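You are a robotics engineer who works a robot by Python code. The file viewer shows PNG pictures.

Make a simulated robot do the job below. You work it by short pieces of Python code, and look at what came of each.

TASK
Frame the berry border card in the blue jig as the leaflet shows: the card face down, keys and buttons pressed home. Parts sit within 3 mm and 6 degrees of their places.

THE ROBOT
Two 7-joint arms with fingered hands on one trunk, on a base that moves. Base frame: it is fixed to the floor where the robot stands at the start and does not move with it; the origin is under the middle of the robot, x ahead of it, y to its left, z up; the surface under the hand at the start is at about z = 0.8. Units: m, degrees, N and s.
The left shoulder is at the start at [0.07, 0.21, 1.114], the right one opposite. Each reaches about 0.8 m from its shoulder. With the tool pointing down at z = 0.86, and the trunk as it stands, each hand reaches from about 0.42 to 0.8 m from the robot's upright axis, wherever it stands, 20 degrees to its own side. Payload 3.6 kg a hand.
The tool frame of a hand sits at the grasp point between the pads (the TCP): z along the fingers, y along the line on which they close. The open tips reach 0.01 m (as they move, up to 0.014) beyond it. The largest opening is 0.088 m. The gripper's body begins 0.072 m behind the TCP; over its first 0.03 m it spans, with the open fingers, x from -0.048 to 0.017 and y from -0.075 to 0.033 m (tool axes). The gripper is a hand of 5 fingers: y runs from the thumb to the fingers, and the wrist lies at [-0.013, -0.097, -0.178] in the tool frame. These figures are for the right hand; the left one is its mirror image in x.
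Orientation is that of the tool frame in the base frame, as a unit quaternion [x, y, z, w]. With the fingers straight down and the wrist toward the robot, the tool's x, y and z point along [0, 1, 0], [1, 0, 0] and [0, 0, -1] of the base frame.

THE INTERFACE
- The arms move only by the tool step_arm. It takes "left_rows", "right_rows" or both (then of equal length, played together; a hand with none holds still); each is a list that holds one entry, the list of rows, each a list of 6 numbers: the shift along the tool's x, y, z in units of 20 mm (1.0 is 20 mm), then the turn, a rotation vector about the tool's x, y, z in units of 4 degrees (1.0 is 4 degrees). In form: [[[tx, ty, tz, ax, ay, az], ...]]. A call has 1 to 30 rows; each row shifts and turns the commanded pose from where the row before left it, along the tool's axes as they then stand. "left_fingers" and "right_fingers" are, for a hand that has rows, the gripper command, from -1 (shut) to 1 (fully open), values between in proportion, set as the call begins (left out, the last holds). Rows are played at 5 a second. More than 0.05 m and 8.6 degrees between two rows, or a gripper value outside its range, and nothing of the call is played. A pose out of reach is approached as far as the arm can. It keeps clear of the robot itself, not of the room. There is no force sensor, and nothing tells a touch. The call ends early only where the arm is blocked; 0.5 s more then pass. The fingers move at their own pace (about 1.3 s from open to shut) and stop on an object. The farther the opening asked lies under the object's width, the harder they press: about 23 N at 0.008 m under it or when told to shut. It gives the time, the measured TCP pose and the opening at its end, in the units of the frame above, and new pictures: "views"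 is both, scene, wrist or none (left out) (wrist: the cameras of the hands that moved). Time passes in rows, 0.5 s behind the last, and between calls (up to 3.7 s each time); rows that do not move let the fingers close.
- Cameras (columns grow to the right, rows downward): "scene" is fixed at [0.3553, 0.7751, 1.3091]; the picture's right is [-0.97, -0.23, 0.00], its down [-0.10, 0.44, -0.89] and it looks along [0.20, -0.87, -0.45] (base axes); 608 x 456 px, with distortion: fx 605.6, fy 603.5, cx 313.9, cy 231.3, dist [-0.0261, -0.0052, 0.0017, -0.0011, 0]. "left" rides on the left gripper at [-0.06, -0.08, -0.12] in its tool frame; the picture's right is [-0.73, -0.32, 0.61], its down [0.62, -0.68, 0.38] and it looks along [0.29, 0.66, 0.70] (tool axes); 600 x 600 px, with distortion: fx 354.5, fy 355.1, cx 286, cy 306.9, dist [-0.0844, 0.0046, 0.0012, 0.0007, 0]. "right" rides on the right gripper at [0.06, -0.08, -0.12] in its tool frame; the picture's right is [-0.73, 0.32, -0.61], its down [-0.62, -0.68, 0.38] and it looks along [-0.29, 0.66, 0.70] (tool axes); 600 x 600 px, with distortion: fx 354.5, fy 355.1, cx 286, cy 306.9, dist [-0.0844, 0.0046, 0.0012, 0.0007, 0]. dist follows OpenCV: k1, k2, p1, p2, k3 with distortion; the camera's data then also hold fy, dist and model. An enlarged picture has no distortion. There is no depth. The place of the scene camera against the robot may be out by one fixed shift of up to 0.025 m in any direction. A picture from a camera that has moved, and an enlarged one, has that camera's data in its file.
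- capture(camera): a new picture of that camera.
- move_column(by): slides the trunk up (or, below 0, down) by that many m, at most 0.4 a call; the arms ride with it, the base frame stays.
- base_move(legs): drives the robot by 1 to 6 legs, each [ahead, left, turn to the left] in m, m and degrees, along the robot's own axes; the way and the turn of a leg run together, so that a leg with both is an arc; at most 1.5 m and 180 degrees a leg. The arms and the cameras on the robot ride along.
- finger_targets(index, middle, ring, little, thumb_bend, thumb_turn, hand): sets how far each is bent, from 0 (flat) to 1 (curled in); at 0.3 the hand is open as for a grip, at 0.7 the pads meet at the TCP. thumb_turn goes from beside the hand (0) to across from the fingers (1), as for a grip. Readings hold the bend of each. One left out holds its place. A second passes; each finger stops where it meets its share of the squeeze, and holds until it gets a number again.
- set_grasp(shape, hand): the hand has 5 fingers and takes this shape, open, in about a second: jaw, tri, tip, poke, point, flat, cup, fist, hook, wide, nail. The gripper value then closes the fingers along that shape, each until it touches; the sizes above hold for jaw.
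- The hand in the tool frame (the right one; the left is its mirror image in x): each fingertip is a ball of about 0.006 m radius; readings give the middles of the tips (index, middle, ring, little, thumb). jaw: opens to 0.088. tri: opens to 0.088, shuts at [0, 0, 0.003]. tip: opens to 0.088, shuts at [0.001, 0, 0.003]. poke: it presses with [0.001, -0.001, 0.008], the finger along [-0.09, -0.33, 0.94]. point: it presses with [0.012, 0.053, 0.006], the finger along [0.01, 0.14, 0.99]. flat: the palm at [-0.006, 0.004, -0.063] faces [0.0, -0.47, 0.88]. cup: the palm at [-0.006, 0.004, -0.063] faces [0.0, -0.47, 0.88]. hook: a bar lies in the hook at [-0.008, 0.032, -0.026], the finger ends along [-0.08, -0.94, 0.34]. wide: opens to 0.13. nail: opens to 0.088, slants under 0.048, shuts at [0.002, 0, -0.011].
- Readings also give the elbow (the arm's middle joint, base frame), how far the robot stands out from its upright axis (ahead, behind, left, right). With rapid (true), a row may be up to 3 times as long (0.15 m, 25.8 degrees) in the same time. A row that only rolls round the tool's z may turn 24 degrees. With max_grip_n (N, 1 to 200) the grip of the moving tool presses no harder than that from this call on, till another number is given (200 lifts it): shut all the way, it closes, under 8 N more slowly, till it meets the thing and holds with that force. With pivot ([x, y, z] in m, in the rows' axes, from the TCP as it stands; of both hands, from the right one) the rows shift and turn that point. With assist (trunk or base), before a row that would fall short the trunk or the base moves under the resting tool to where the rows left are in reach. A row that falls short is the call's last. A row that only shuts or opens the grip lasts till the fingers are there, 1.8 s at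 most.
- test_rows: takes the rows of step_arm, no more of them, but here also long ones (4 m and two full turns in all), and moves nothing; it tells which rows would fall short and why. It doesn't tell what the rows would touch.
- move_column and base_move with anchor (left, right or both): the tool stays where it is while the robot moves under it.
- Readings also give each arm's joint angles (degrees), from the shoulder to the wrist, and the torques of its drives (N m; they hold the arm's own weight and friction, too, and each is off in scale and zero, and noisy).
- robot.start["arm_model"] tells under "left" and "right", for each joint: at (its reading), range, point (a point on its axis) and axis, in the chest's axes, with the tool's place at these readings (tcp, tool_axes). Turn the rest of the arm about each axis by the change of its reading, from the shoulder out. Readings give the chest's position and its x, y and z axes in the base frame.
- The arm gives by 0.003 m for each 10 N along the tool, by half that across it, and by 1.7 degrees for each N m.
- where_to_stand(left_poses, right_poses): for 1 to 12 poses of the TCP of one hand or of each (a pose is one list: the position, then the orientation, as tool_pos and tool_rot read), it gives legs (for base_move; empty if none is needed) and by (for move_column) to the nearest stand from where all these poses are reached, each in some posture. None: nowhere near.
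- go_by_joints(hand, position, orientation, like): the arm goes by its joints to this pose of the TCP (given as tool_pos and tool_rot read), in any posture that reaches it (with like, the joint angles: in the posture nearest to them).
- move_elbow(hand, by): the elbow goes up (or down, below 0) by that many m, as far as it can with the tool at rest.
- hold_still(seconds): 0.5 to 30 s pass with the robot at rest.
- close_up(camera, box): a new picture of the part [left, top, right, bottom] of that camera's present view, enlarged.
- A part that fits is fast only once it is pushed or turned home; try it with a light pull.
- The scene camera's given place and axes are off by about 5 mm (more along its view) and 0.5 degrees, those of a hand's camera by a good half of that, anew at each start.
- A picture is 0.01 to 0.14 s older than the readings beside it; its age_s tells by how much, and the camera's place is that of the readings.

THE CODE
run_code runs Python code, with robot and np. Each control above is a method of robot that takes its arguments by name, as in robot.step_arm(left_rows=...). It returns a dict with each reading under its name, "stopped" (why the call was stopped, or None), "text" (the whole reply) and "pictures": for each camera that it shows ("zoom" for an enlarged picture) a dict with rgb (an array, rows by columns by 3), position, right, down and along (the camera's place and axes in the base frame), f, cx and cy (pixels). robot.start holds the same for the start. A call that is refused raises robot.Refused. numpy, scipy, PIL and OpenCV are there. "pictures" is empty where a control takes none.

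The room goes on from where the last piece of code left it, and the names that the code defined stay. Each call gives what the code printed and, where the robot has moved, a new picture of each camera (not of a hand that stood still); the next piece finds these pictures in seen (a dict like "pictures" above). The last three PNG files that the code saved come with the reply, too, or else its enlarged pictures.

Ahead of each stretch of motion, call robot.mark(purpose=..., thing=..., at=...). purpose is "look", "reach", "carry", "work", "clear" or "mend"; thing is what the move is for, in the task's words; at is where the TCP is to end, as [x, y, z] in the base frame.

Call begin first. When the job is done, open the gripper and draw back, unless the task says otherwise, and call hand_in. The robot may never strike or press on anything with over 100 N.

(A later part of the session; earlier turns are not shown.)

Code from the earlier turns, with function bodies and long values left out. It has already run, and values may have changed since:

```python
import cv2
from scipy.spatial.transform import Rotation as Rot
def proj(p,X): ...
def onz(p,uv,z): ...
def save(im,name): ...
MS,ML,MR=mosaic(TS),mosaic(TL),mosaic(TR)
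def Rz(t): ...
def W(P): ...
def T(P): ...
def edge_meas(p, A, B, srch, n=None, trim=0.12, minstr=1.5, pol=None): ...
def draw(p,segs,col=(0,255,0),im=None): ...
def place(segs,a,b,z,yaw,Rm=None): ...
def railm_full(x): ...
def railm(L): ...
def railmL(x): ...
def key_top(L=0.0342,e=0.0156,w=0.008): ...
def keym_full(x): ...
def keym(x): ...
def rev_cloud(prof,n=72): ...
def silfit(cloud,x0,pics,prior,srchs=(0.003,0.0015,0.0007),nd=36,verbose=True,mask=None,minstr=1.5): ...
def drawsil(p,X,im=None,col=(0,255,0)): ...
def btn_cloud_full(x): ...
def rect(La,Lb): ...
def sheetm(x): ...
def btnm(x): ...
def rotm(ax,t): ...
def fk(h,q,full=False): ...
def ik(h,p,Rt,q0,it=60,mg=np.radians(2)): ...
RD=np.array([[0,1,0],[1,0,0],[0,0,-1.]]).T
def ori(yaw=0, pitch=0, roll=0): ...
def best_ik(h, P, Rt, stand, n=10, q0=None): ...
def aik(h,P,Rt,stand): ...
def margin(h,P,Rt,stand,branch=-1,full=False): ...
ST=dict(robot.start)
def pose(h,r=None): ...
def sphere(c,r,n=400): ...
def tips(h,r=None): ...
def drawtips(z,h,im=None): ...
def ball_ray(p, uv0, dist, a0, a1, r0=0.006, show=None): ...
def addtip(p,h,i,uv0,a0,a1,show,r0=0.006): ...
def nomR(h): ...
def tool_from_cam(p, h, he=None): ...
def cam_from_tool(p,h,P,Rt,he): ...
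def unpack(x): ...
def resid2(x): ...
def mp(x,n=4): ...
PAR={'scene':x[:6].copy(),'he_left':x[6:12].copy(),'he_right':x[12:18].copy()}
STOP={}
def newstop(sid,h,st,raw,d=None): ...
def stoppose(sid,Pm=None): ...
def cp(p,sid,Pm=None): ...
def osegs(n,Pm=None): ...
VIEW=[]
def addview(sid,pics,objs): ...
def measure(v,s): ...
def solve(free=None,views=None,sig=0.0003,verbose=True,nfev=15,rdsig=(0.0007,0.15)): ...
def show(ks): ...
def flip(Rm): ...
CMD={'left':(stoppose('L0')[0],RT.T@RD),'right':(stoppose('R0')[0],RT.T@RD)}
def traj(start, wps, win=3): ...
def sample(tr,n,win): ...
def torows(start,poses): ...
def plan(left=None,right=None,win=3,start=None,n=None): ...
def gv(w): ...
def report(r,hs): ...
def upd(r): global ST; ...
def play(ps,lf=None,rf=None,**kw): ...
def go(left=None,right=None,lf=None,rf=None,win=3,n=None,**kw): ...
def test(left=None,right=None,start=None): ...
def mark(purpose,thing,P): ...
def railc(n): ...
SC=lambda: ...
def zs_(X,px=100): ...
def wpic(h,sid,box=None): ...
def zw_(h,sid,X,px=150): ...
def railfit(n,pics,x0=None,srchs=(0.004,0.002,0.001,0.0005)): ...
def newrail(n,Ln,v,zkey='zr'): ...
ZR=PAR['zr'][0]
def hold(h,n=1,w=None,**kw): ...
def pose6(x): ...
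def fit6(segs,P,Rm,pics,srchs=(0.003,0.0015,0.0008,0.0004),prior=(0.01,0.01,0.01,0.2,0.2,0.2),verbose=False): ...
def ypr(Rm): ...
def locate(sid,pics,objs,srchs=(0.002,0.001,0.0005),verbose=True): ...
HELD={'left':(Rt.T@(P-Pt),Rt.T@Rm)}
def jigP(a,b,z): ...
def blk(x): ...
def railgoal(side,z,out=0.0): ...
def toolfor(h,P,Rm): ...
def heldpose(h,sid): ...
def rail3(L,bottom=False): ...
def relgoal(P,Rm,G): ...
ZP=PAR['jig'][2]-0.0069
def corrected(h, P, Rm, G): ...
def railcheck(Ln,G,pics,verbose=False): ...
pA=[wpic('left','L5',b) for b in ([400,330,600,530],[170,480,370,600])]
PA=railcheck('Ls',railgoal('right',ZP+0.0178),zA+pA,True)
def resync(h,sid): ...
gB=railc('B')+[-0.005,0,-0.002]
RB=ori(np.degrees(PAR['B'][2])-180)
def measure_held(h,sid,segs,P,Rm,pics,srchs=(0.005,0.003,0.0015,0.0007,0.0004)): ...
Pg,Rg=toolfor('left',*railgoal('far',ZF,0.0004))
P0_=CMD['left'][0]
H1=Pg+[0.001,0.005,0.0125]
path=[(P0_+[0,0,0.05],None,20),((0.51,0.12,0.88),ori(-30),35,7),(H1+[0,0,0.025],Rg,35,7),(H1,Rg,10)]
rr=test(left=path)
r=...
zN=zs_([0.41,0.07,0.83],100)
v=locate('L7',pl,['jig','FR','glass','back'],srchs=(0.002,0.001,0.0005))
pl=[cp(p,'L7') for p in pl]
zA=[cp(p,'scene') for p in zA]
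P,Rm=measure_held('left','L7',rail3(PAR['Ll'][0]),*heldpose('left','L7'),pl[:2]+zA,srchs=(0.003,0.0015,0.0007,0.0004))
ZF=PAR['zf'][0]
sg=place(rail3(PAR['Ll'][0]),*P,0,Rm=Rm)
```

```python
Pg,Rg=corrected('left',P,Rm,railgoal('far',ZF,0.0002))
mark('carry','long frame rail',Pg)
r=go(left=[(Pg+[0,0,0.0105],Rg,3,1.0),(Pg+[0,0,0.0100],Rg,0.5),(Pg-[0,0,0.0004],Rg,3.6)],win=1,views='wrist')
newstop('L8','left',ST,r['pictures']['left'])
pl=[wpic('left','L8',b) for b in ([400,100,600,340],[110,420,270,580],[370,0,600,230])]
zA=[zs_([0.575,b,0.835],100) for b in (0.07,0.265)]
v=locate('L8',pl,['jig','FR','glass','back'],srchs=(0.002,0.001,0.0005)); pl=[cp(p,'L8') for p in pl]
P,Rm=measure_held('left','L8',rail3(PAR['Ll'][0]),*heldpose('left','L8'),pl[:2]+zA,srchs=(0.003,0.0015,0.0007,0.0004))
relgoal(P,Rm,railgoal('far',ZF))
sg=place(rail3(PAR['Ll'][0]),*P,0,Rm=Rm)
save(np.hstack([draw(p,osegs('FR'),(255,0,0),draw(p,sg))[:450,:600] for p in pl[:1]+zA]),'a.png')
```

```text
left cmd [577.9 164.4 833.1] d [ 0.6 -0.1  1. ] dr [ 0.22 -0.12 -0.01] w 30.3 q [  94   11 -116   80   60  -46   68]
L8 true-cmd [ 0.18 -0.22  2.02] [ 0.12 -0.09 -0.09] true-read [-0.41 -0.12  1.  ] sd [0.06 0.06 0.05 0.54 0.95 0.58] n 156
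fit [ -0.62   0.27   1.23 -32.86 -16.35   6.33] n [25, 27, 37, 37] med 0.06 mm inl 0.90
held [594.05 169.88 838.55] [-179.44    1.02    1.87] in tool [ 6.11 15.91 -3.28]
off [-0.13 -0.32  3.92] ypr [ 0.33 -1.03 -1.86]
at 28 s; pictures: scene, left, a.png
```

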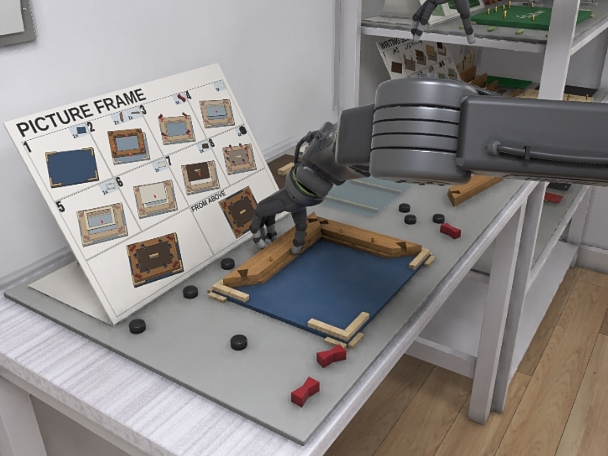

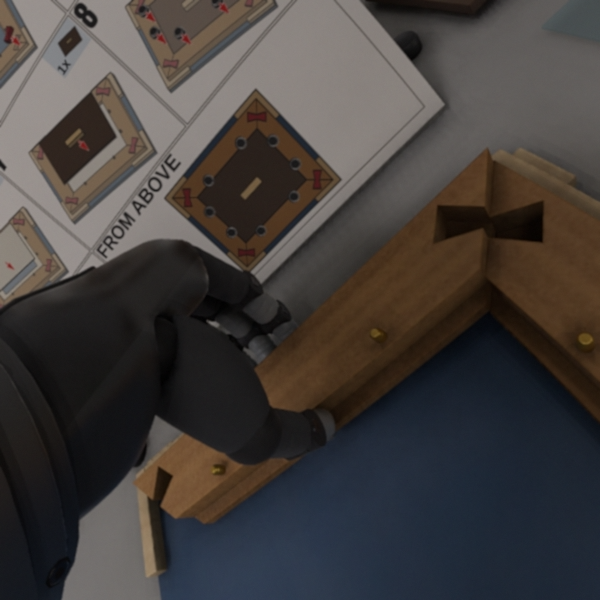

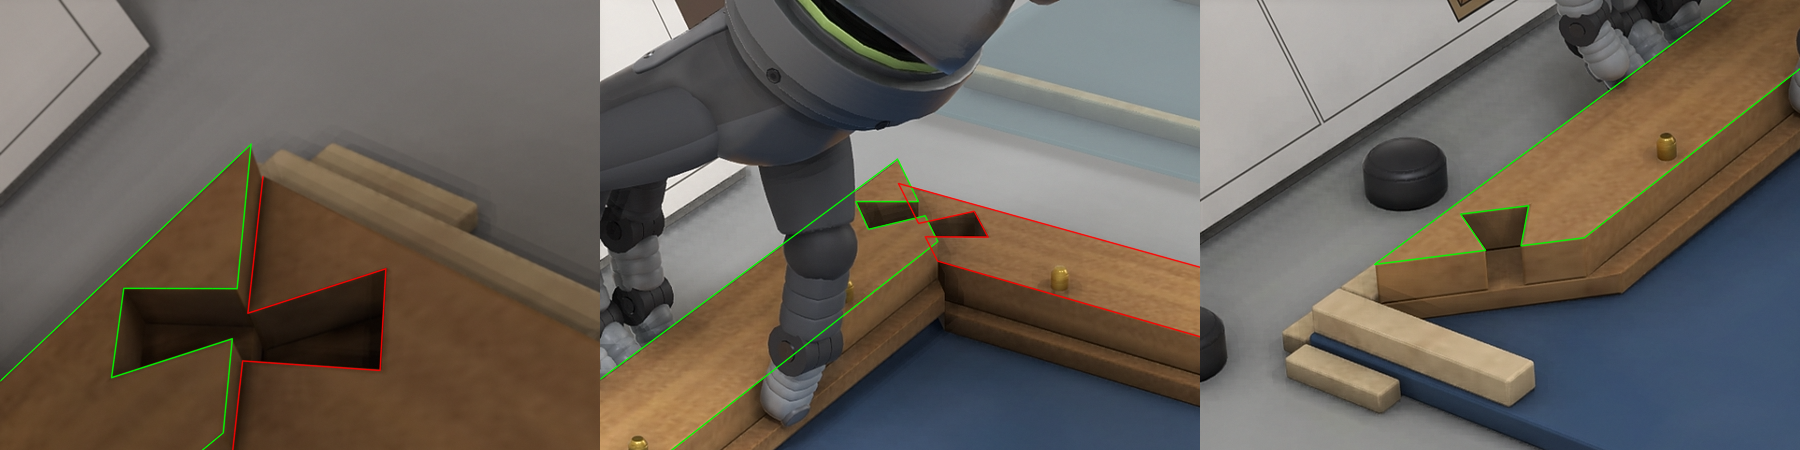

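```python
mark('mend','long frame rail',CMD['left'][0]+[-0.0005,0.0008,0])
P0_,R0_=CMD['left']
r=go(left=[(P0_+[-0.0005,0.0009,0.0008],Rz(np.radians(-0.5))@R0_,0.7,0.25),(P0_+[-0.0005,0.0009,0],None,0.8)],win=1,views='wrist')
def lookB(sid):
    newstop(sid,'left',ST,r['pictures']['left'])
    pl=[wpic('left',sid,b) for b in ([400,100,600,340],[110,420,270,580],[370,0,600,230])]
    zA=[zs_([0.575,b,0.835],100) for b in (0.07,0.265)]
    v=locate(sid,pl,['jig','glass','back'],srchs=(0.002,0.001,0.0005)); pl=[cp(p,sid) for p in pl]
    return pl,zA
pl,zA=lookB('L9')
P,Rm=measure_held('left','L9',rail3(PAR['Ll'][0]),*heldpose('left','L9'),pl[:2]+zA,srchs=(0.005,0.003,0.0015,0.0007,0.0004))
relgoal(P,Rm,railgoal('far',ZF))
sg=place(rail3(PAR['Ll'][0]),*P,0,Rm=Rm)
save(np.hstack([draw(p,osegs('FR'),(255,0,0),draw(p,sg))[:450,:600] for p in pl[:1]+zA]),'a.png')
```

```text
left cmd [577.4 165.3 833.1] d [-0.3 -0.2 -1.4] dr [ 0.13 -0.05 -0.08] w 29.9 q [  94   11 -116   80   60  -46   68]
L9 true-cmd [ 0.22  0.24 -0.4 ] [ 0.08 -0.04 -0.02] true-read [0.47 0.44 0.98] sd [0.08 0.08 0.05 0.62 0.99 0.66] n 130
fit [-0.37 -0.41 -0.2  25.09  5.96  8.8 ] n [22, 27, 38, 38] med 0.07 mm inl 0.78
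held [593.26 170.71 835.92] [-179.39    0.64    0.46] in tool [ 5.68 15.54 -3.09]
off [-0.91  0.52  1.28] ypr [ 0.39 -0.64 -0.46]
at 29 s; pictures: scene, a.png
```

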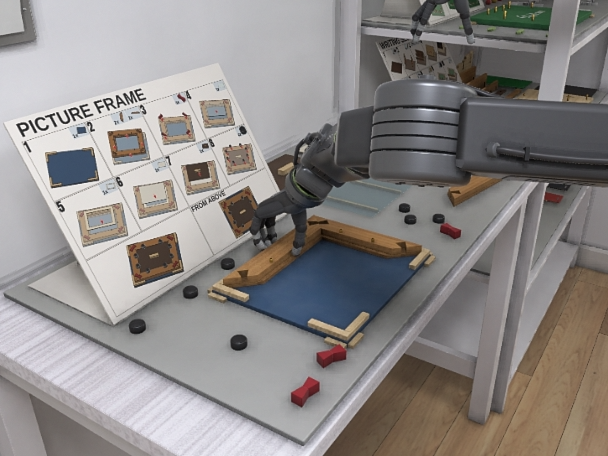

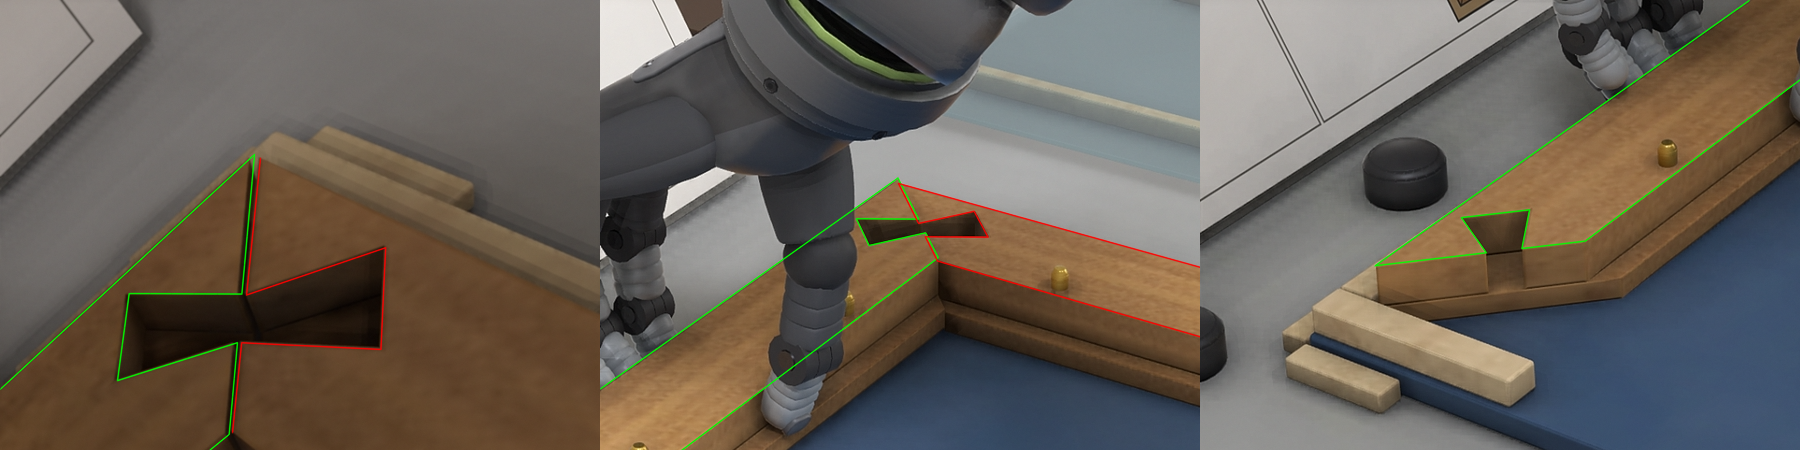

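```python
P0_,R0_=CMD['left']
mark('carry','long frame rail',P0_+[0.0017,-0.0002,-0.0012])
r=go(left=[(P0_+[0.0017,-0.0002,-0.0012],Rz(np.radians(-0.4))@R0_,1.1,0.25)],win=1,views='wrist')
pl,zA=lookB('L10')
P,Rm=measure_held('left','L10',rail3(PAR['Ll'][0]),*heldpose('left','L10'),pl[:2]+zA,srchs=(0.002,0.0015,0.0007,0.0004))
relgoal(P,Rm,railgoal('far',ZF))
sg=place(rail3(PAR['Ll'][0]),*P,0,Rm=Rm)
save(np.hstack([draw(p,osegs('FR'),(255,0,0),draw(p,sg))[:450,:600] for p in pl[:1]+zA]),'a.png')
```

```text
left cmd [579.1 165.1 831.9] d [-0.3  1.2  1.6] dr [ 0.2   0.05 -0.1 ] w 30.4 q [  94   11 -116   80   61  -45   67]
L10 true-cmd [1.23 0.15 0.01] [ 0.19  0.14 -0.17] true-read [ 1.49 -1.08 -1.61] sd [0.05 0.08 0.05 0.65 1.04 0.59] n 124
fit [-0.77 -0.11 -0.93  3.55 10.66  4.3 ] n [23, 19, 38, 38] med 0.09 mm inl 0.85
held [595.26 170.15 834.16] [-179.69   -0.15    0.15] in tool [ 5.52 14.78 -2.16]
off [ 1.08 -0.04 -0.48] ypr [ 0.09  0.15 -0.15]
at 30 s; pictures: scene, a.png
```

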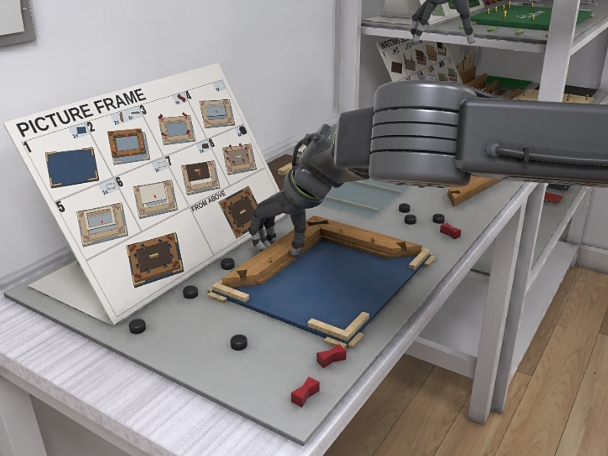

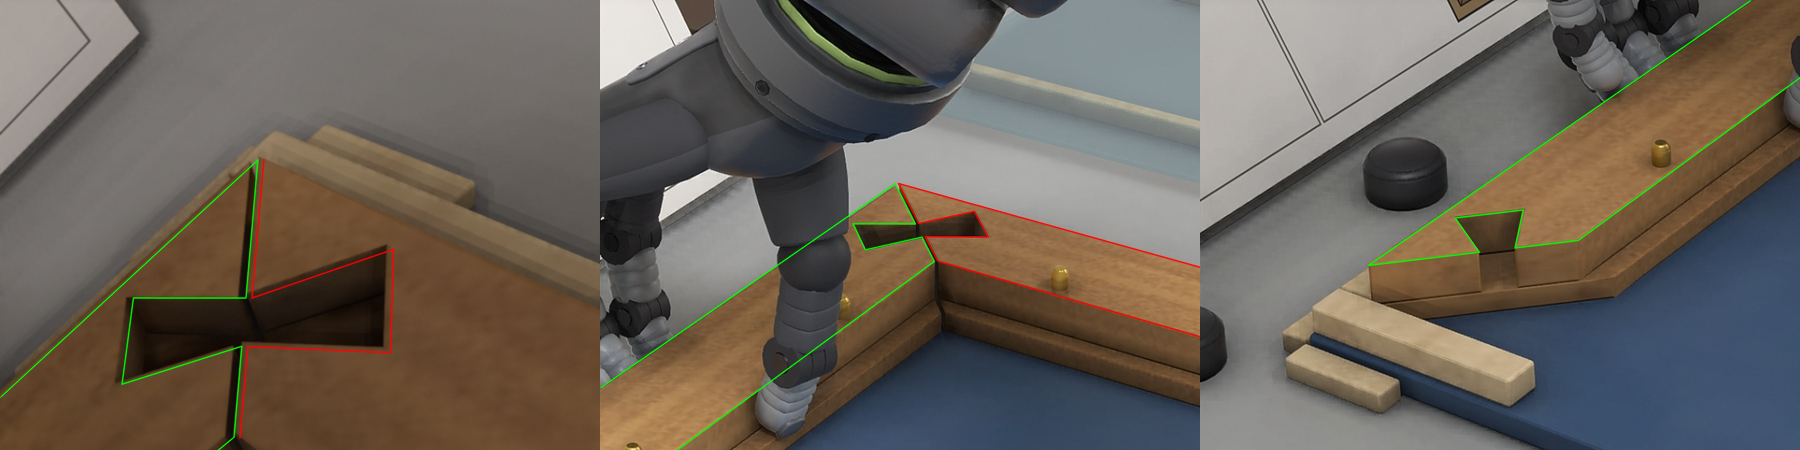

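```python
tests=[('right','Dpk',(0.41,-0.30,0.826),ori(-11.5)),('right','Dup',(0.42,-0.28,0.88),ori(-8)),('right','Dmid',(0.46,-0.1,0.88),ori(0)),('right','Dpl',(0.406,0.17,0.833),ori(0)),
('right','CpkR',(0.507,-0.345,0.826),ori(0)),('right','C>lft',(0.492,0.277,0.833),ori(90)),
('left','k1',(0.371,0.412,0.824),ori(-4)),('left','k2',(0.379,0.341,0.824),ori(-26)),('left','FL',(0.572,0.273,0.845),ori(45)),('left','NL',(0.41,0.273,0.845),ori(-45)),
('right','k3',(0.38,-0.061,0.824),ori(68)),('right','k4',(0.69,-0.245,0.824),ori(0)),('right','NR',(0.41,0.066,0.845),ori(45)),('right','FR-45',(0.572,0.066,0.845),ori(-45)),('right','FR135',(0.572,0.066,0.845),ori(135)),('right','FL45',(0.572,0.273,0.845),ori(45)),('left','FRl',(0.572,0.066,0.845),ori(-45)),
('left','GpkL',(0.5875,-0.025,0.82),ori(0,0,-20)),('right','GplR',(0.492,0.07,0.845),ori(0,0,20)),('right','mat',(0.715,-0.345,0.82),ori(0)),('right','matp',(0.434,0.17,0.84),ori(0))]
print(' '*26,' '.join('%6s'%t[1] for t in tests))
for a,b,hd in ((0,0,19.2),(-0.03,0.0,19.2),(0,0.06,10),(-0.02,0.08,10),(0,0.1,5)):
    for zc in (1.114,1.17,1.22,1.27):
        print('%-26s'%str((a,b,hd,zc)),' '.join('%6d'%margin(h,P,Rt,(a,b,hd,zc)) for h,n,P,Rt in tests))
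```

```text
Dpk    Dup   Dmid    Dpl   CpkR  C>lft     k1     k2     FL     NL     k3     k4     NR  FR-45  FR135   FL45    FRl   GpkL   GplR    mat   matp
(0, 0, 19.2, 1.114)             0     -3      0     14     23     32     28     28     18     33      1     35     10      7      9     28     28     16     19     45     15
(0, 0, 19.2, 1.17)              6      0      4     11     28     30     33     33     20     37      8     41     14      6     11     27     26     13     19     45     12
(0, 0, 19.2, 1.22)             13      6      8     10     35     27     39     39     21     43     15     46     20      8     10     23     23      9     20     36     12
(0, 0, 19.2, 1.27)             22     13     10      9     42     22     47     47     24     49     23     48     26      9    -99     18     18      0     22     22     10
(-0.03, 0.0, 19.2, 1.114)       4      1      6     14     29     30     34     34     19     40      7     38     15      7      1     26     22     10     21     39     15
(-0.03, 0.0, 19.2, 1.17)       10      5     10     11     34     27     39     39     22     42     13     43     19      7      1     23     19      6     22     31     13
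(-0.03, 0.0, 19.2, 1.22)       17     10     13     12     37     23     45     45     24     46     20     47     25     10    -99     18     14    -99     25     18     12
(-0.03, 0.0, 19.2, 1.27)       26     17     15     11     48     10     53     53     22     50     28     36     30     10    -99    -99    -99    -99     27    -99     13
(0, 0.06, 10, 1.114)            9      5      5     14     34     30     14     15     14     21      7     41     10      8      3     26     34     20     21     31     15
(0, 0.06, 10, 1.17)            15      9      9     12     39     28     20     20     15     26     13     44     15      8      4     24     32     17     24     21     13
(0, 0.06, 10, 1.22)            21     14     14     10     45     25     26     27     17     31     20     43     21      9      0     21     30     14     26    -99     13
(0, 0.06, 10, 1.27)            29     21     18     10     53     20     34     35     19     39     28     31     29     11    -99     16     26      7     28    -99     11
(-0.02, 0.08, 10, 1.114)       15     11      9     14     41     32     16     17     15     25     12     41     12      8     -2     28     28     13     23      5     15
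(-0.02, 0.08, 10, 1.17)        20     15     13     12     46     30     21     23     15     29     17     40     17     10     -4     26     26     10     27    -99     13
(-0.02, 0.08, 10, 1.22)        26     19     17     11     53     27     28     29     17     35     24     31     23     10    -99     23     23      4     30    -99     13
(-0.02, 0.08, 10, 1.27)        34     26     23     11     60     22     36     37     19     42     32     14     30     12    -99     18     18    -99     32    -99     12
(0, 0.1, 5, 1.114)             16     12      9     15     43     29      7      9     13     16     11     43     11     10     -1     26     35     20     22    -99     15
(0, 0.1, 5, 1.17)              21     16     12     12     48     28     13     14     12     21     17     40     16      9     -1     24     34     17     27    -99     14
(0, 0.1, 5, 1.22)              27     20     17     10     54     25     20     21     15     26     24     30     22     11    -99     21     31     14     30    -99     12
(0, 0.1, 5, 1.27)              35     27     23     10     62     21     28     29     16     34     32     13     29     11    -99     17     28      7     32    -99     13
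at 30 s; pictures: none, as the robot has not moved
```

```python
MSp=cp(MS,'scene')
print('shelf post foot',T(onz(MSp,[(1803,1482),(1758,1470)],0.0)),'table leg',T(onz(MSp,[(1735,1520),(1678,1497)],0.0)))
print('table corner',T(onz(MSp,[(1960,585),(1237,450)],0.803)))
mark('clear','long frame rail',CMD['left'][0]+[0,0,0.11])
hold('left',1,0.047)
r=upd(robot.move_column(by=0.11))
for h in CMD: CMD[h]=(CMD[h][0]+[0,0,0.11],CMD[h][1])
report(r,['left','right']); print(r['chest position'])
gD=railc('D')+Rz(PAR['D'][2])@np.array([0,0.005,-0.002]); RDg=ori(np.degrees(PAR['D'][2]))
rr=test(right=[(gD+[0.03,0,0.10],RDg),(gD,RDg),(gD+[0.02,0,0.05],None),((0.47,-0.1,0.89),ori(0)),((0.42,0.17,0.89),None),((0.406,0.17,0.833),ori(0))],left=[((0.46,0.49,1.0),ori(-40))])
```

```text
shelf post foot [[ 0.3253 -0.567   0.    ]
 [ 0.3613 -0.5603  0.    ]] table leg [[ 0.3589 -0.495   0.    ]
 [ 0.407  -0.4944  0.    ]]
table corner [[ 0.3291 -0.5384  0.803 ]
 [ 0.8727 -0.537   0.803 ]]
left cmd [579.1 165.1 831.9] d [0.  1.  1.6] dr [ 0.2   0.05 -0.26] w 46.7 q [  94   11 -116   80   61  -45   67]
left cmd [579.1 165.1 941.9] d [ 1.8 -0.7 -1.6] dr [ 0.2   0.05 -0.26] w 47.1 q [  94   11 -115   80   61  -46   66]
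right cmd [ 495.  -240.3 1217.6] d [-0.9 -1.   0.3] dr [0.15 0.31 0.  ] w 87.5 q [ 36 118 -15 122 107 -62  25]
[0.0032, -0.0025, 1.2224]
every row is in reach
left fingertips at the last pose, as now bent (base frame): [[0.607, 0.283, 0.996], [0.619, 0.29, 0.996], [0.632, 0.298, 1.0], [0.643, 0.303, 1.01], [0.581, 0.337, 0.997]]
right fingertips at the last pose, as now bent (base frame): [[0.485, 0.016, 0.833], [0.482, 0.003, 0.832], [0.477, -0.011, 0.835], [0.471, -0.022, 0.851], [0.39, 0.044, 0.834]]
at 33 s; pictures: scene, right, left
```

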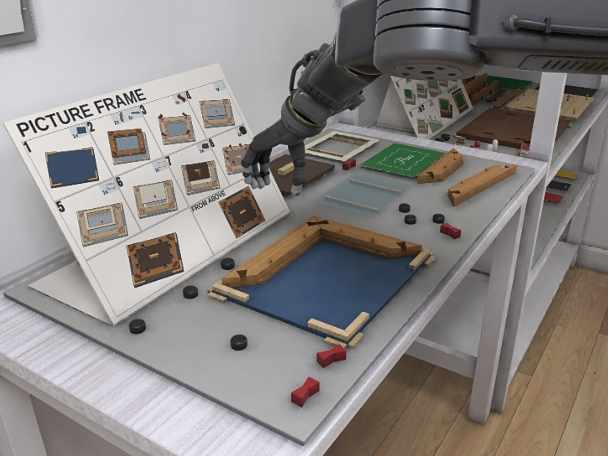

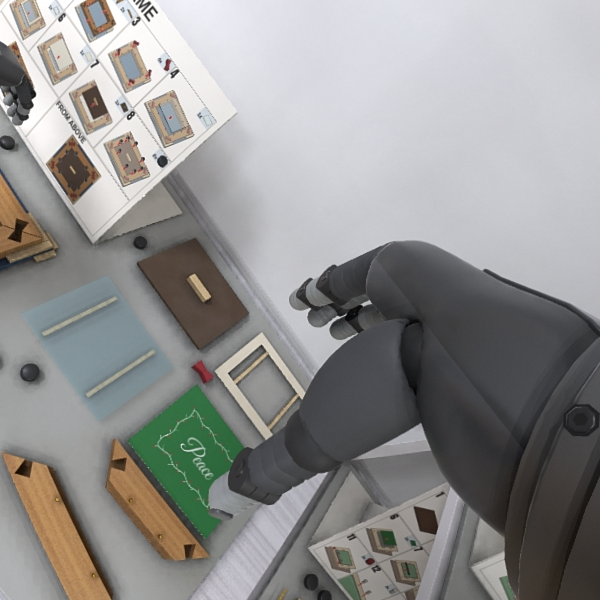

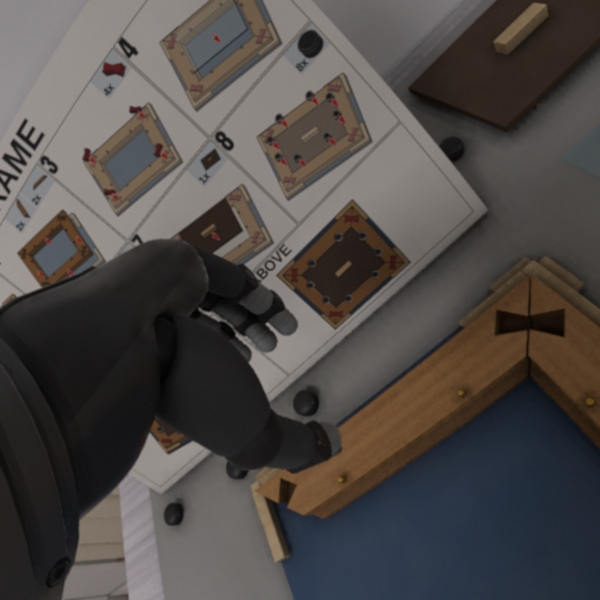

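```python
def snap(h,sid):
    raw=robot.capture(camera=h); upd(raw); newstop(sid,h,ST,raw['pictures'][h]); return sid
snap('left','L11')
pl=[wpic('left','L11',b) for b in ([420,230,600,430],[230,420,410,600],[400,0,600,200])]
zA=[zs_([0.575,b,0.835],100) for b in (0.07,0.265)]
G=railgoal('far',ZF,0.0008); newrail('FF','Ll',[G[0][0],G[0][1],PAR['jig'][3]+np.pi],'zf')
addview('L11',pl,['jig','FR','FF','back','handle']); addview('scene',zA,['FF','FR'])
for s in (0.0015,0.0006):
    for v in VIEW[-2:]: measure(v,s)
    SD=solve(nfev=4)
ZF=PAR['zf'][0]; ZR=PAR['zr'][0]
def frame_off():
    for n,s in (('FR','right'),('FF','far'),('FN','near'),('FL','left')):
        if n in PAR: print(n,end=' '); relgoal(np.r_[PAR[n][:2],ZF],Rz(PAR[n][2]),railgoal(s,ZF))
frame_off(); show(['zf','zr','jig'])
P,Rm=stoppose('L11'); print((P-CMD['left'][0])*1000)
CMD['right']=(CMD['right'][0]+np.array([-0.0007,-0.0007,0.0002]),Rot.from_rotvec(np.radians([0.1,0.2,0])).as_matrix()@CMD['right'][1])
gD=railc('D')+Rz(PAR['D'][2])@np.array([0,0.005,-0.002]); RDg=ori(np.degrees(PAR['D'][2]))
mark('reach','long frame rail',gD)
r=go(right=[(gD+[0.01,0,0.09],RDg),(gD+[0,0,0.026],RDg,22)],left=[((0.45,0.42,1.07),ori(-20))],rf=0.047,views='both')
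```

```text
it 3 {'e0': (2600, 0.066), 'e': (2600, 0.211), 'p': (160, 0.177), 'g': (13, 0.189), 't': (22, 0.392), 'r': (18, 0.435), 's': (72, 0.352)}
it 3 {'e0': (2592, 0.066), 'e': (2592, 0.21), 'p': (160, 0.187), 'g': (13, 0.192), 't': (22, 0.395), 'r': (18, 0.433), 's': (72, 0.361)}
FR off [ 0.28 -0.48  0.  ] ypr [-0.04  0.    0.  ]
FF off [0.62 0.59 0.  ] ypr [0.02 0.   0.  ]
zf [834.44] +- [0.35]
zr [826.66] +- [0.36]
jig [491.29 169.78 824.22   4.11 103.5  125.56  10.28] +- [0.24 0.23 0.35 1.19 0.11 0.13 0.03]
[ 1.1363  0.3561 -1.6515]
left cmd [ 450.  420. 1070.] d [ 1.3  0.1 -1.2] dr [-0.24  0.08 -0.13] w 47.1 q [ 110   60 -112   97  103  -47   -6]
right cmd [ 411.6 -295.9  850.7] d [0.  0.9 0.9] dr [ 0.1  -0.24 -0.07] w 46.6 q [ 38 100 -93 135   2 -53 114]
at 37 s; pictures: scene, right, left, 207_zoom.png, 208_zoom.png, 209_zoom.png
```

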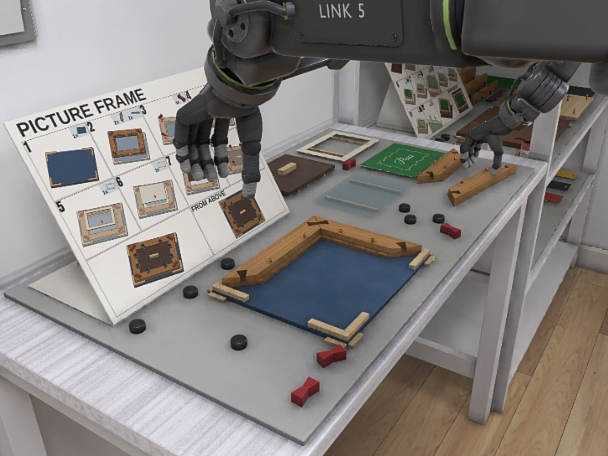

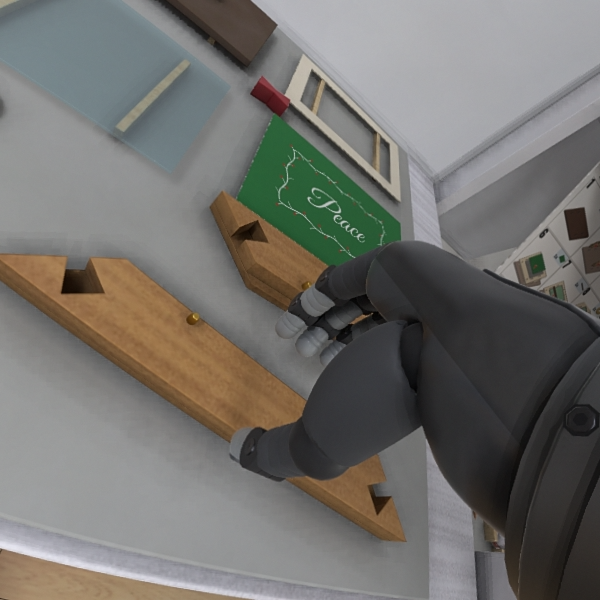

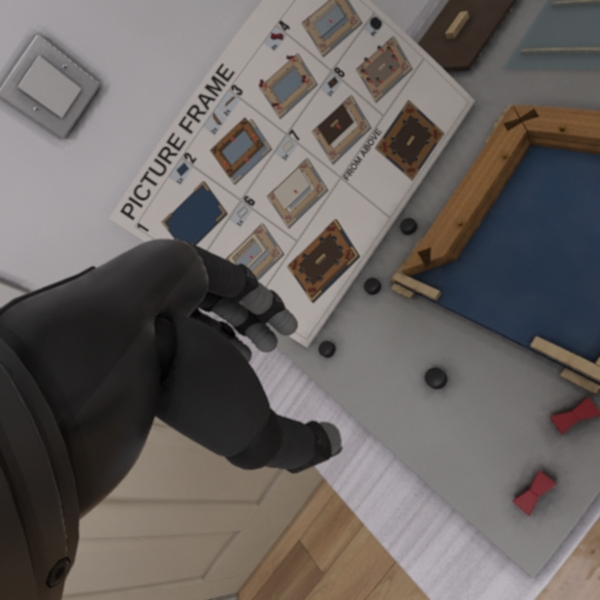

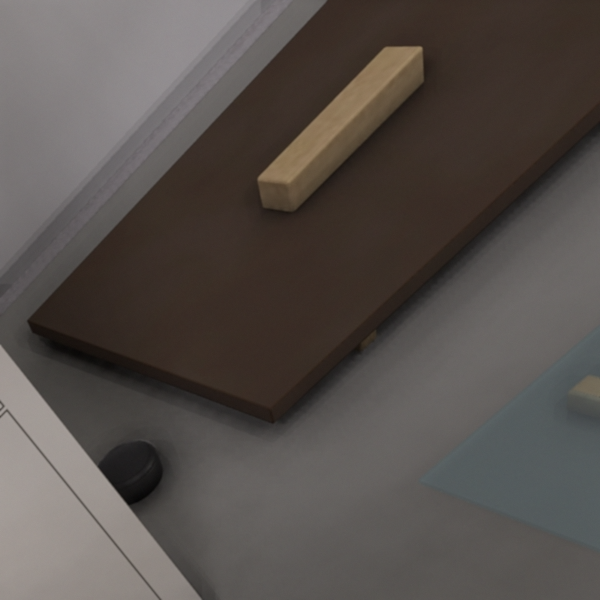

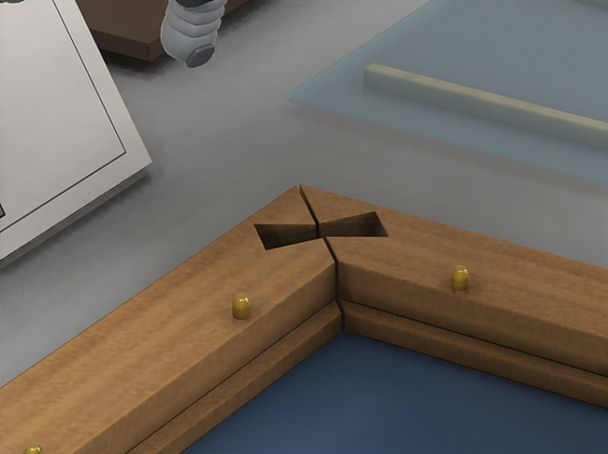

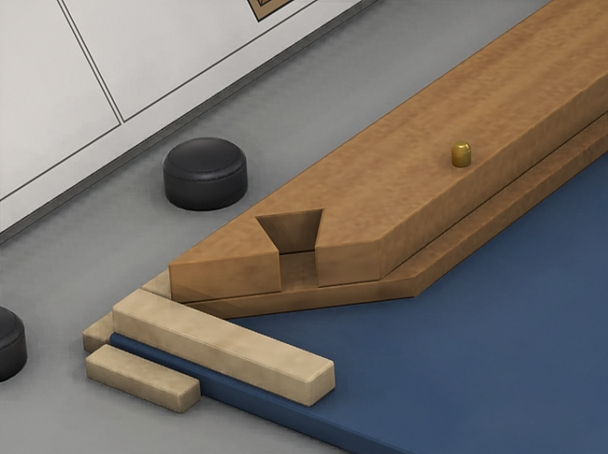

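```python
newstop('R1','right',ST,r['pictures']['right'])
pr=[wpic('right','R1',b) for b in ([0,200,220,420],[290,410,450,570],[170,30,420,280],[0,0,240,240])]
zD=[zs_([0.41,-0.3,0.83],100)]
v=locate('R1',pr,['D','C','k4','card','mat','glass','back'],srchs=(0.003,0.0015,0.0006)); VIEW.append(v)
SD=solve(nfev=4); measure(v,0.0005); SD=solve(nfev=4); show(['he_right','R0','R1','D','zr','Ll'])
def offs(h,sid):
    P,Rm=stoppose(sid); print(sid,'true-cmd',np.round((P-CMD[h][0])*1000,2),np.round(np.degrees(Rot.from_matrix(Rm@CMD[h][1].T).as_rotvec()),2))
offs('right','R1'); save(np.hstack([draw(cp(p,'R1'),osegs('D')+osegs('C'))[:450] for p in pr[:2]]),'a.png')
def soft(h,sid,k=0.6):
    P,Rm=stoppose(sid); Pc,Rc=CMD[h]; CMD[h]=(Pc+k*(P-Pc),Rot.from_rotvec(k*Rot.from_matrix(Rm@Rc.T).as_rotvec()).as_matrix()@Rc)
soft('right','R1'); ZR=PAR['zr'][0]
gD=railc('D')+Rz(PAR['D'][2])@np.array([0,0.003,-0.002]); RDg=ori(np.degrees(PAR['D'][2]))
r=go(right=[(gD+[0,0,0.014],RDg,9),(gD,RDg,7)],win=2)
r=hold('right',1,0.028,views='wrist'); print(r['right_fingertips'],r['right_bend'])
```

```text
R1 true-cmd [0.73 0.61 1.03] [ 0.25 -0.02 -0.02] true-read [ 0.73 -0.32  0.09] sd [0.05 0.05 0.06 0.27 0.2  0.17] n 284
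it 3 {'e0': (2876, 0.066), 'e': (2876, 0.21), 'p': (160, 0.188), 'g': (13, 0.206), 't': (22, 0.344), 'r': (18, 0.474), 's': (84, 0.423)}
it 3 {'e0': (2876, 0.065), 'e': (2876, 0.206), 'p': (160, 0.19), 'g': (13, 0.203), 't': (22, 0.336), 'r': (18, 0.475), 's': (84, 0.415)}
he_right [ 0.57 -2.37 -0.21  3.85 -4.41 -4.58] +- [0.34 0.32 0.51 1.42 1.38 1.42]
R0 [-0.59  0.35  0.57 -0.98 -1.66  0.26] +- [0.34 0.33 0.36 1.31 1.3  1.27]
R1 [ 0.35 -0.    0.27  1.46  3.18 -0.06] +- [0.35 0.35 0.32 1.31 1.3  1.27]
D [ 392.67 -296.98 -199.85] +- [0.48 0.44 1.07]
zr [826.74] +- [0.34]
Ll [249.94] +- [0.24]
R1 true-cmd [0.35 0.93 1.21] [ 0.18 -0.05 -0.07]
right cmd [ 410.9 -297.6  824.7] d [0.4 0.8 0.3] dr [ 0.    0.   -0.12] w 46.6 q [ 36  96 -96 131  -3 -52 118]
right cmd [ 410.9 -297.6  824.7] d [0.3 0.9 0.4] dr [ 0.16  0.01 -0.12] w 29.1 q [ 36  96 -96 131  -3 -52 118]
[[0.0051, 0.02, 0.003], [-0.01, 0.0217, 0.0026], [-0.0238, 0.0203, 0.0002], [-0.0356, 0.0177, -0.0101], [-0.0002, -0.0214, 0.003]] [0.56, 0.56, 0.56, 0.61, 0.55, 1.0]
at 40 s; pictures: scene, right, a.png
```

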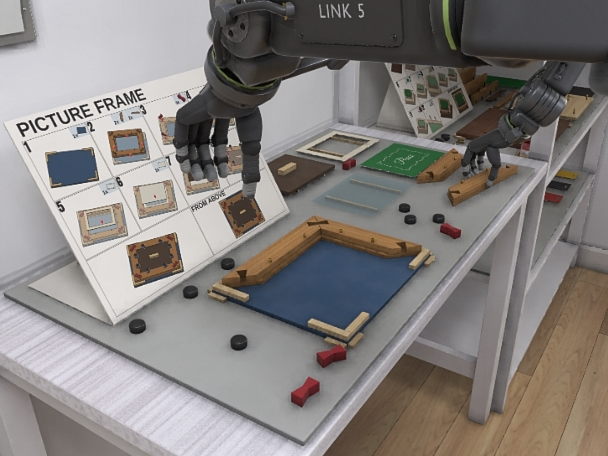

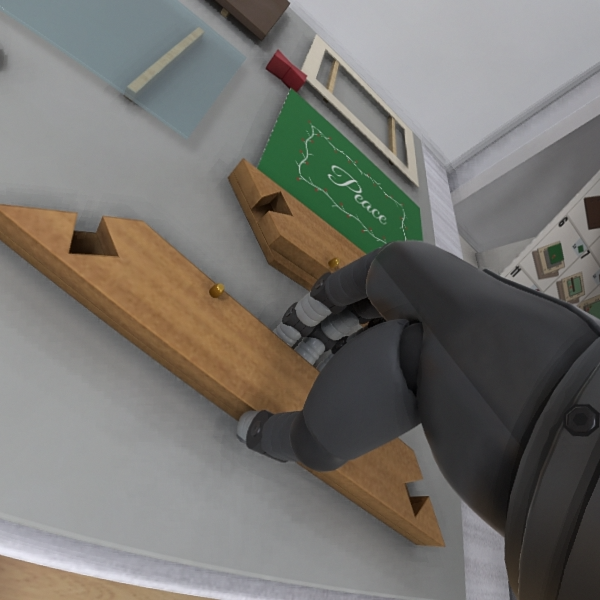

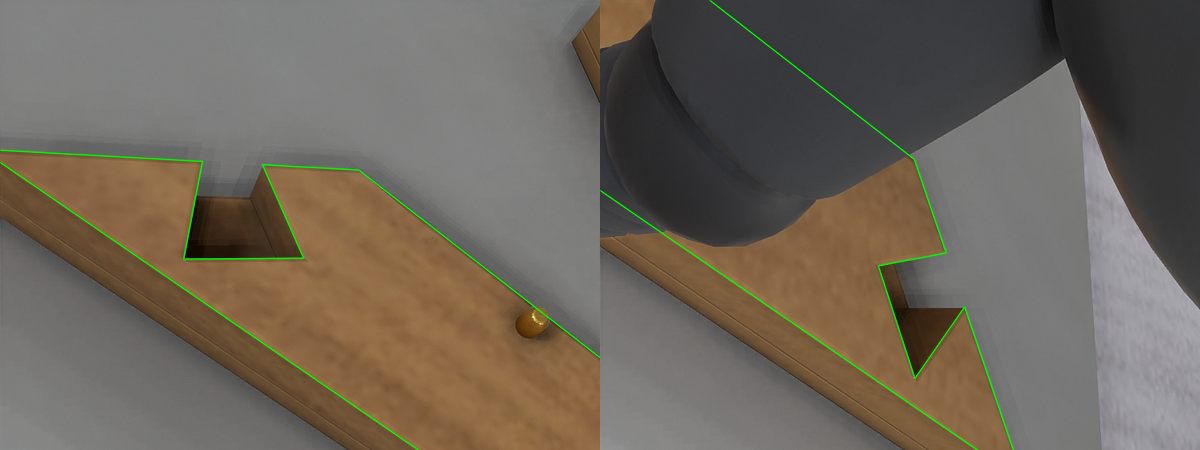

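```python
newstop('R2','right',ST,r['pictures']['right'])
pr=[wpic('right','R2',b) for b in ([0,150,240,390],[310,400,470,560],[200,10,440,250])]
v=locate('R2',pr,['C','k4','card','mat','back']); pr=[cp(p,'R2') for p in pr]
P,Rm=measure_held('right','R2',rail3(PAR['Ll'][0]),np.r_[PAR['D'][:2],ZR],Rz(PAR['D'][2]),pr[:2]+[zs_([0.41,-0.3,0.83],100)])
ZF=PAR['zf'][0]
Pg,Rg=toolfor('right',*railgoal('near',ZF,0)); print(Pg,ypr(Rg@RD.T))
P0_=CMD['right'][0]; H1=Pg+[-0.001,0.005,0.0145]
path=[(P0_+[0.005,0,0.05],None,20),((0.455,-0.08,0.885),ori(-4),40),(H1+[0.01,0,0.03],Rg,40),(H1,Rg,11)]
rr=test(right=path)
if 'every row' in rr['text']:
    mark('carry','long frame rail',Pg)
    r=go(right=path,views='wrist')
    newstop('R3','right',ST,r['pictures']['right'])
```

```text
R2 true-cmd [-0.22  0.66  0.13] [ 0.21 -0.09 -0.01] true-read [-0.54 -0.21 -0.23] sd [0.18 0.09 0.14 0.39 0.32 0.3 ] n 158
fit [ -0.66   0.63  -0.08   0.49  -1.53 -16.32] n [29, 25, 67] med 0.05 mm inl 0.92
held [ 392.01 -296.35  826.66] [-12.39  -0.08   0.05] in tool [ -3.11 -18.46  -1.82]
[0.4067 0.1729 0.8327] [1.13 0.04 0.18]
every row is in reach
right fingertips at the last pose, as now bent (base frame): [[0.463, 0.032, 0.844], [0.458, 0.018, 0.844], [0.454, 0.006, 0.847], [0.447, -0.006, 0.857], [0.42, 0.041, 0.845]]
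right cmd [405.7 177.9 847.2] d [-0.3 -1.2 -0.7] dr [-0.06 -0.26 -0.16] w 30.8 q [  90   -2 -128  101   50  -78  137]
at 46 s; pictures: scene, right, 221_zoom.png, 222_zoom.png, 223_zoom.png
```

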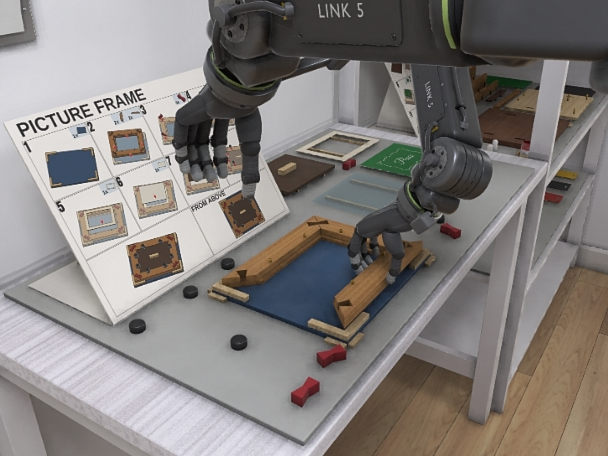

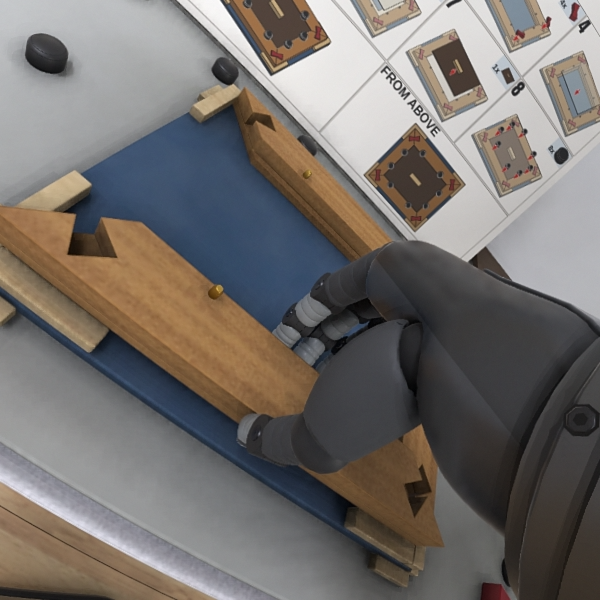

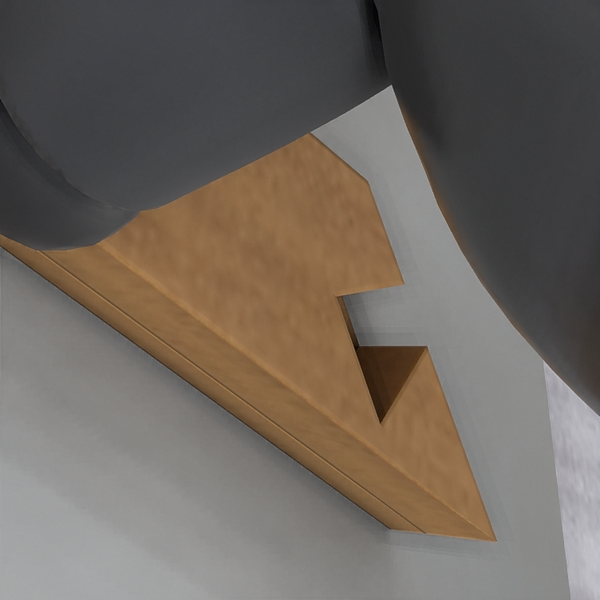

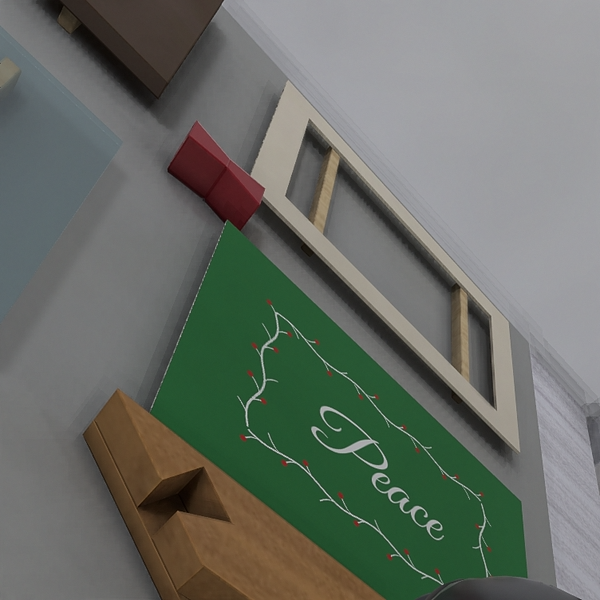

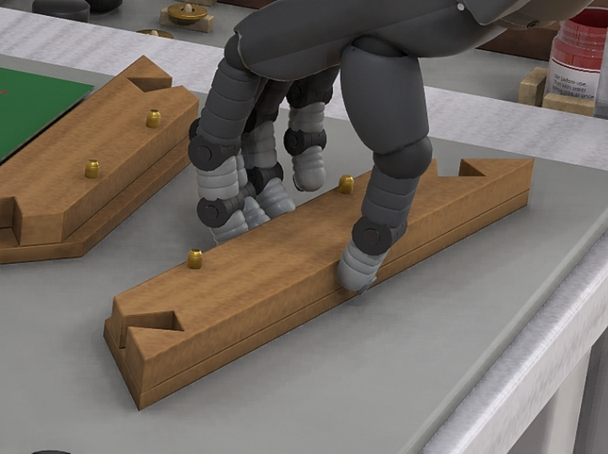

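```python
from scipy.spatial import ConvexHull
OCC={}
def rail_hulls(L,P,Rm):
    w=PAR['rp'][0]; h=L/2; out=[]
    for ww,z0,z1 in ((w,0,-0.0178),(w+0.008,-0.0119,-0.0178)):
        V=np.array([[x,y,z] for z in (z0,z1) for x,y in ((0,-h),(0,h),(ww,h-ww),(ww,-h+ww))]); out.append(ConvexHull(V@Rm.T+P).equations)
    return out
def setocc():
    for n,Ln in (('FR','Ls'),('FL','Ls'),('FF','Ll'),('FN','Ll')):
        if n in PAR: OCC[n]=rail_hulls(PAR[Ln][0],np.r_[PAR[n][:2],PAR['zf'][0]],Rz(PAR[n][2]))
HM=np.array([(600,330),(480,265),(410,237),(375,245),(322,266),(272,325),(290,352),(315,372),(298,410),(235,408),(225,462),(290,484),(345,478),(425,425),(455,490),(505,540),(510,600),(600,600)],np.float32)
def occluded(p,X):
    o=T(p['position']); bad=np.zeros(len(X),bool); d=X-o
    for eqs in OCC.values():
        for E in eqs:
            num=-(E[:,:3]@o+E[:,3]+0.0007); den=d@E[:,:3].T
            with np.errstate(all='ignore'): t=num/den
            t0=np.where(den<0,t,0).max(1); t1=np.where(den>0,t,1).min(1); bad|=np.maximum(t0,0)<np.minimum(t1,1)
    sid=p.get('sid')
    if sid and sid!='scene':
        h=STOP[sid]['h']; q=dict(robot.start['pictures'][h]); q.update({k_:p[k_] for k_ in ('position','right','down','along')}); uv=proj(q,W(X))
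        if h=='left': uv[:,0]=572+3-uv[:,0]
        bad|=np.array([cv2.pointPolygonTest(HMcur[h],(float(u),float(v)),False)>=0 or u>600 for u,v in uv])
    return bad
HMcur={'left':HM,'right':HM}
if '_em' not in globals(): _em=edge_meas
def edge_meas(p,A,B,srch,**kw):
    out=_em(p,A,B,srch,**kw)
    if not out: return out
    bad=occluded(p,np.array([A+(B-A)*o[0] for o in out])); return [o for o,b in zip(out,bad) if not b]
setocc()
def look_rail(h,sid,Ln,boxes,spts,objs,srchs=(0.003,0.0015,0.0007,0.0004),keep=False):
    pw=[wpic(h,sid,b) for b in boxes]; zz=[zs_(x,100) for x in spts]; L=PAR[Ln][0]
    OCC['held']=rail_hulls(L,*heldpose(h,sid))
    v=locate(sid,pw,objs,srchs=(0.0025,0.001,0.0005))
    if keep: VIEW.append(v); solve(nfev=3,verbose=False); offs(h,sid)
    OCC.pop('held'); pw=[cp(p,sid) for p in pw]; zz=[cp(p,'scene') for p in zz]
    P,Rm=measure_held(h,sid,rail3(L),*heldpose(h,sid),pw[:2]+zz,srchs=srchs); sg=place(rail3(L),*P,0,Rm=Rm)
    st=sum([osegs(n) for n in objs],[])
    save(np.hstack([cv2.resize(draw(p,st,(255,0,0),draw(p,sg))[:600,:600],None,fx=400/p['rgb'].shape[0],fy=400/p['rgb'].shape[0],interpolation=cv2.INTER_AREA)[:400] for p in pw[:2]+zz]),'a.png')
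    return P,Rm
def tipoff(P,Rm,Ln,side):
    G=railgoal(side,PAR['zf'][0]); relgoal(P,Rm,G)
    for sg in (1,-1):
        c=np.array([0,sg*PAR[Ln][0]/2,-0.0178]); print('  tip bottom',np.round((G[0]+G[1]@c)[:2],2),np.round((P+Rm@c-G[0]-G[1]@c)*1000,2))
bxD=([0,150,240,390],[310,420,480,590],[170,60,400,290]); spD=([0.41,0.07,0.84],[0.41,0.27,0.835])
P,Rm=look_rail('right','R3','Ll',bxD,spD,['jig','FF'],keep=True); tipoff(P,Rm,'Ll','near')
```

```text
R3 true-cmd [-0.95 -0.37 -1.5 ] [ 0.09 -0.1  -0.09] true-read [-0.69  0.79 -0.79] sd [0.05 0.11 0.1  0.79 0.6  0.4 ] n 136
R3 true-cmd [-0.89 -0.52 -1.48] [ 0.06 -0.14 -0.12]
fit [-0.62  0.   -0.26  1.86 12.51  2.1 ] n [30, 25, 33, 34] med 0.09 mm inl 0.90
held [385.76 173.97 847.24] [0.2  0.57 0.17] in tool [ -3.09 -19.08  -1.56]
off [-2.54  4.57 12.6 ] ypr [0.01 0.57 0.17]
  tip bottom [0.39 0.29] [-2.73  4.62 12.96]
  tip bottom [0.39 0.04] [-2.71  4.62 12.23]
at 46 s; pictures: a.png
```

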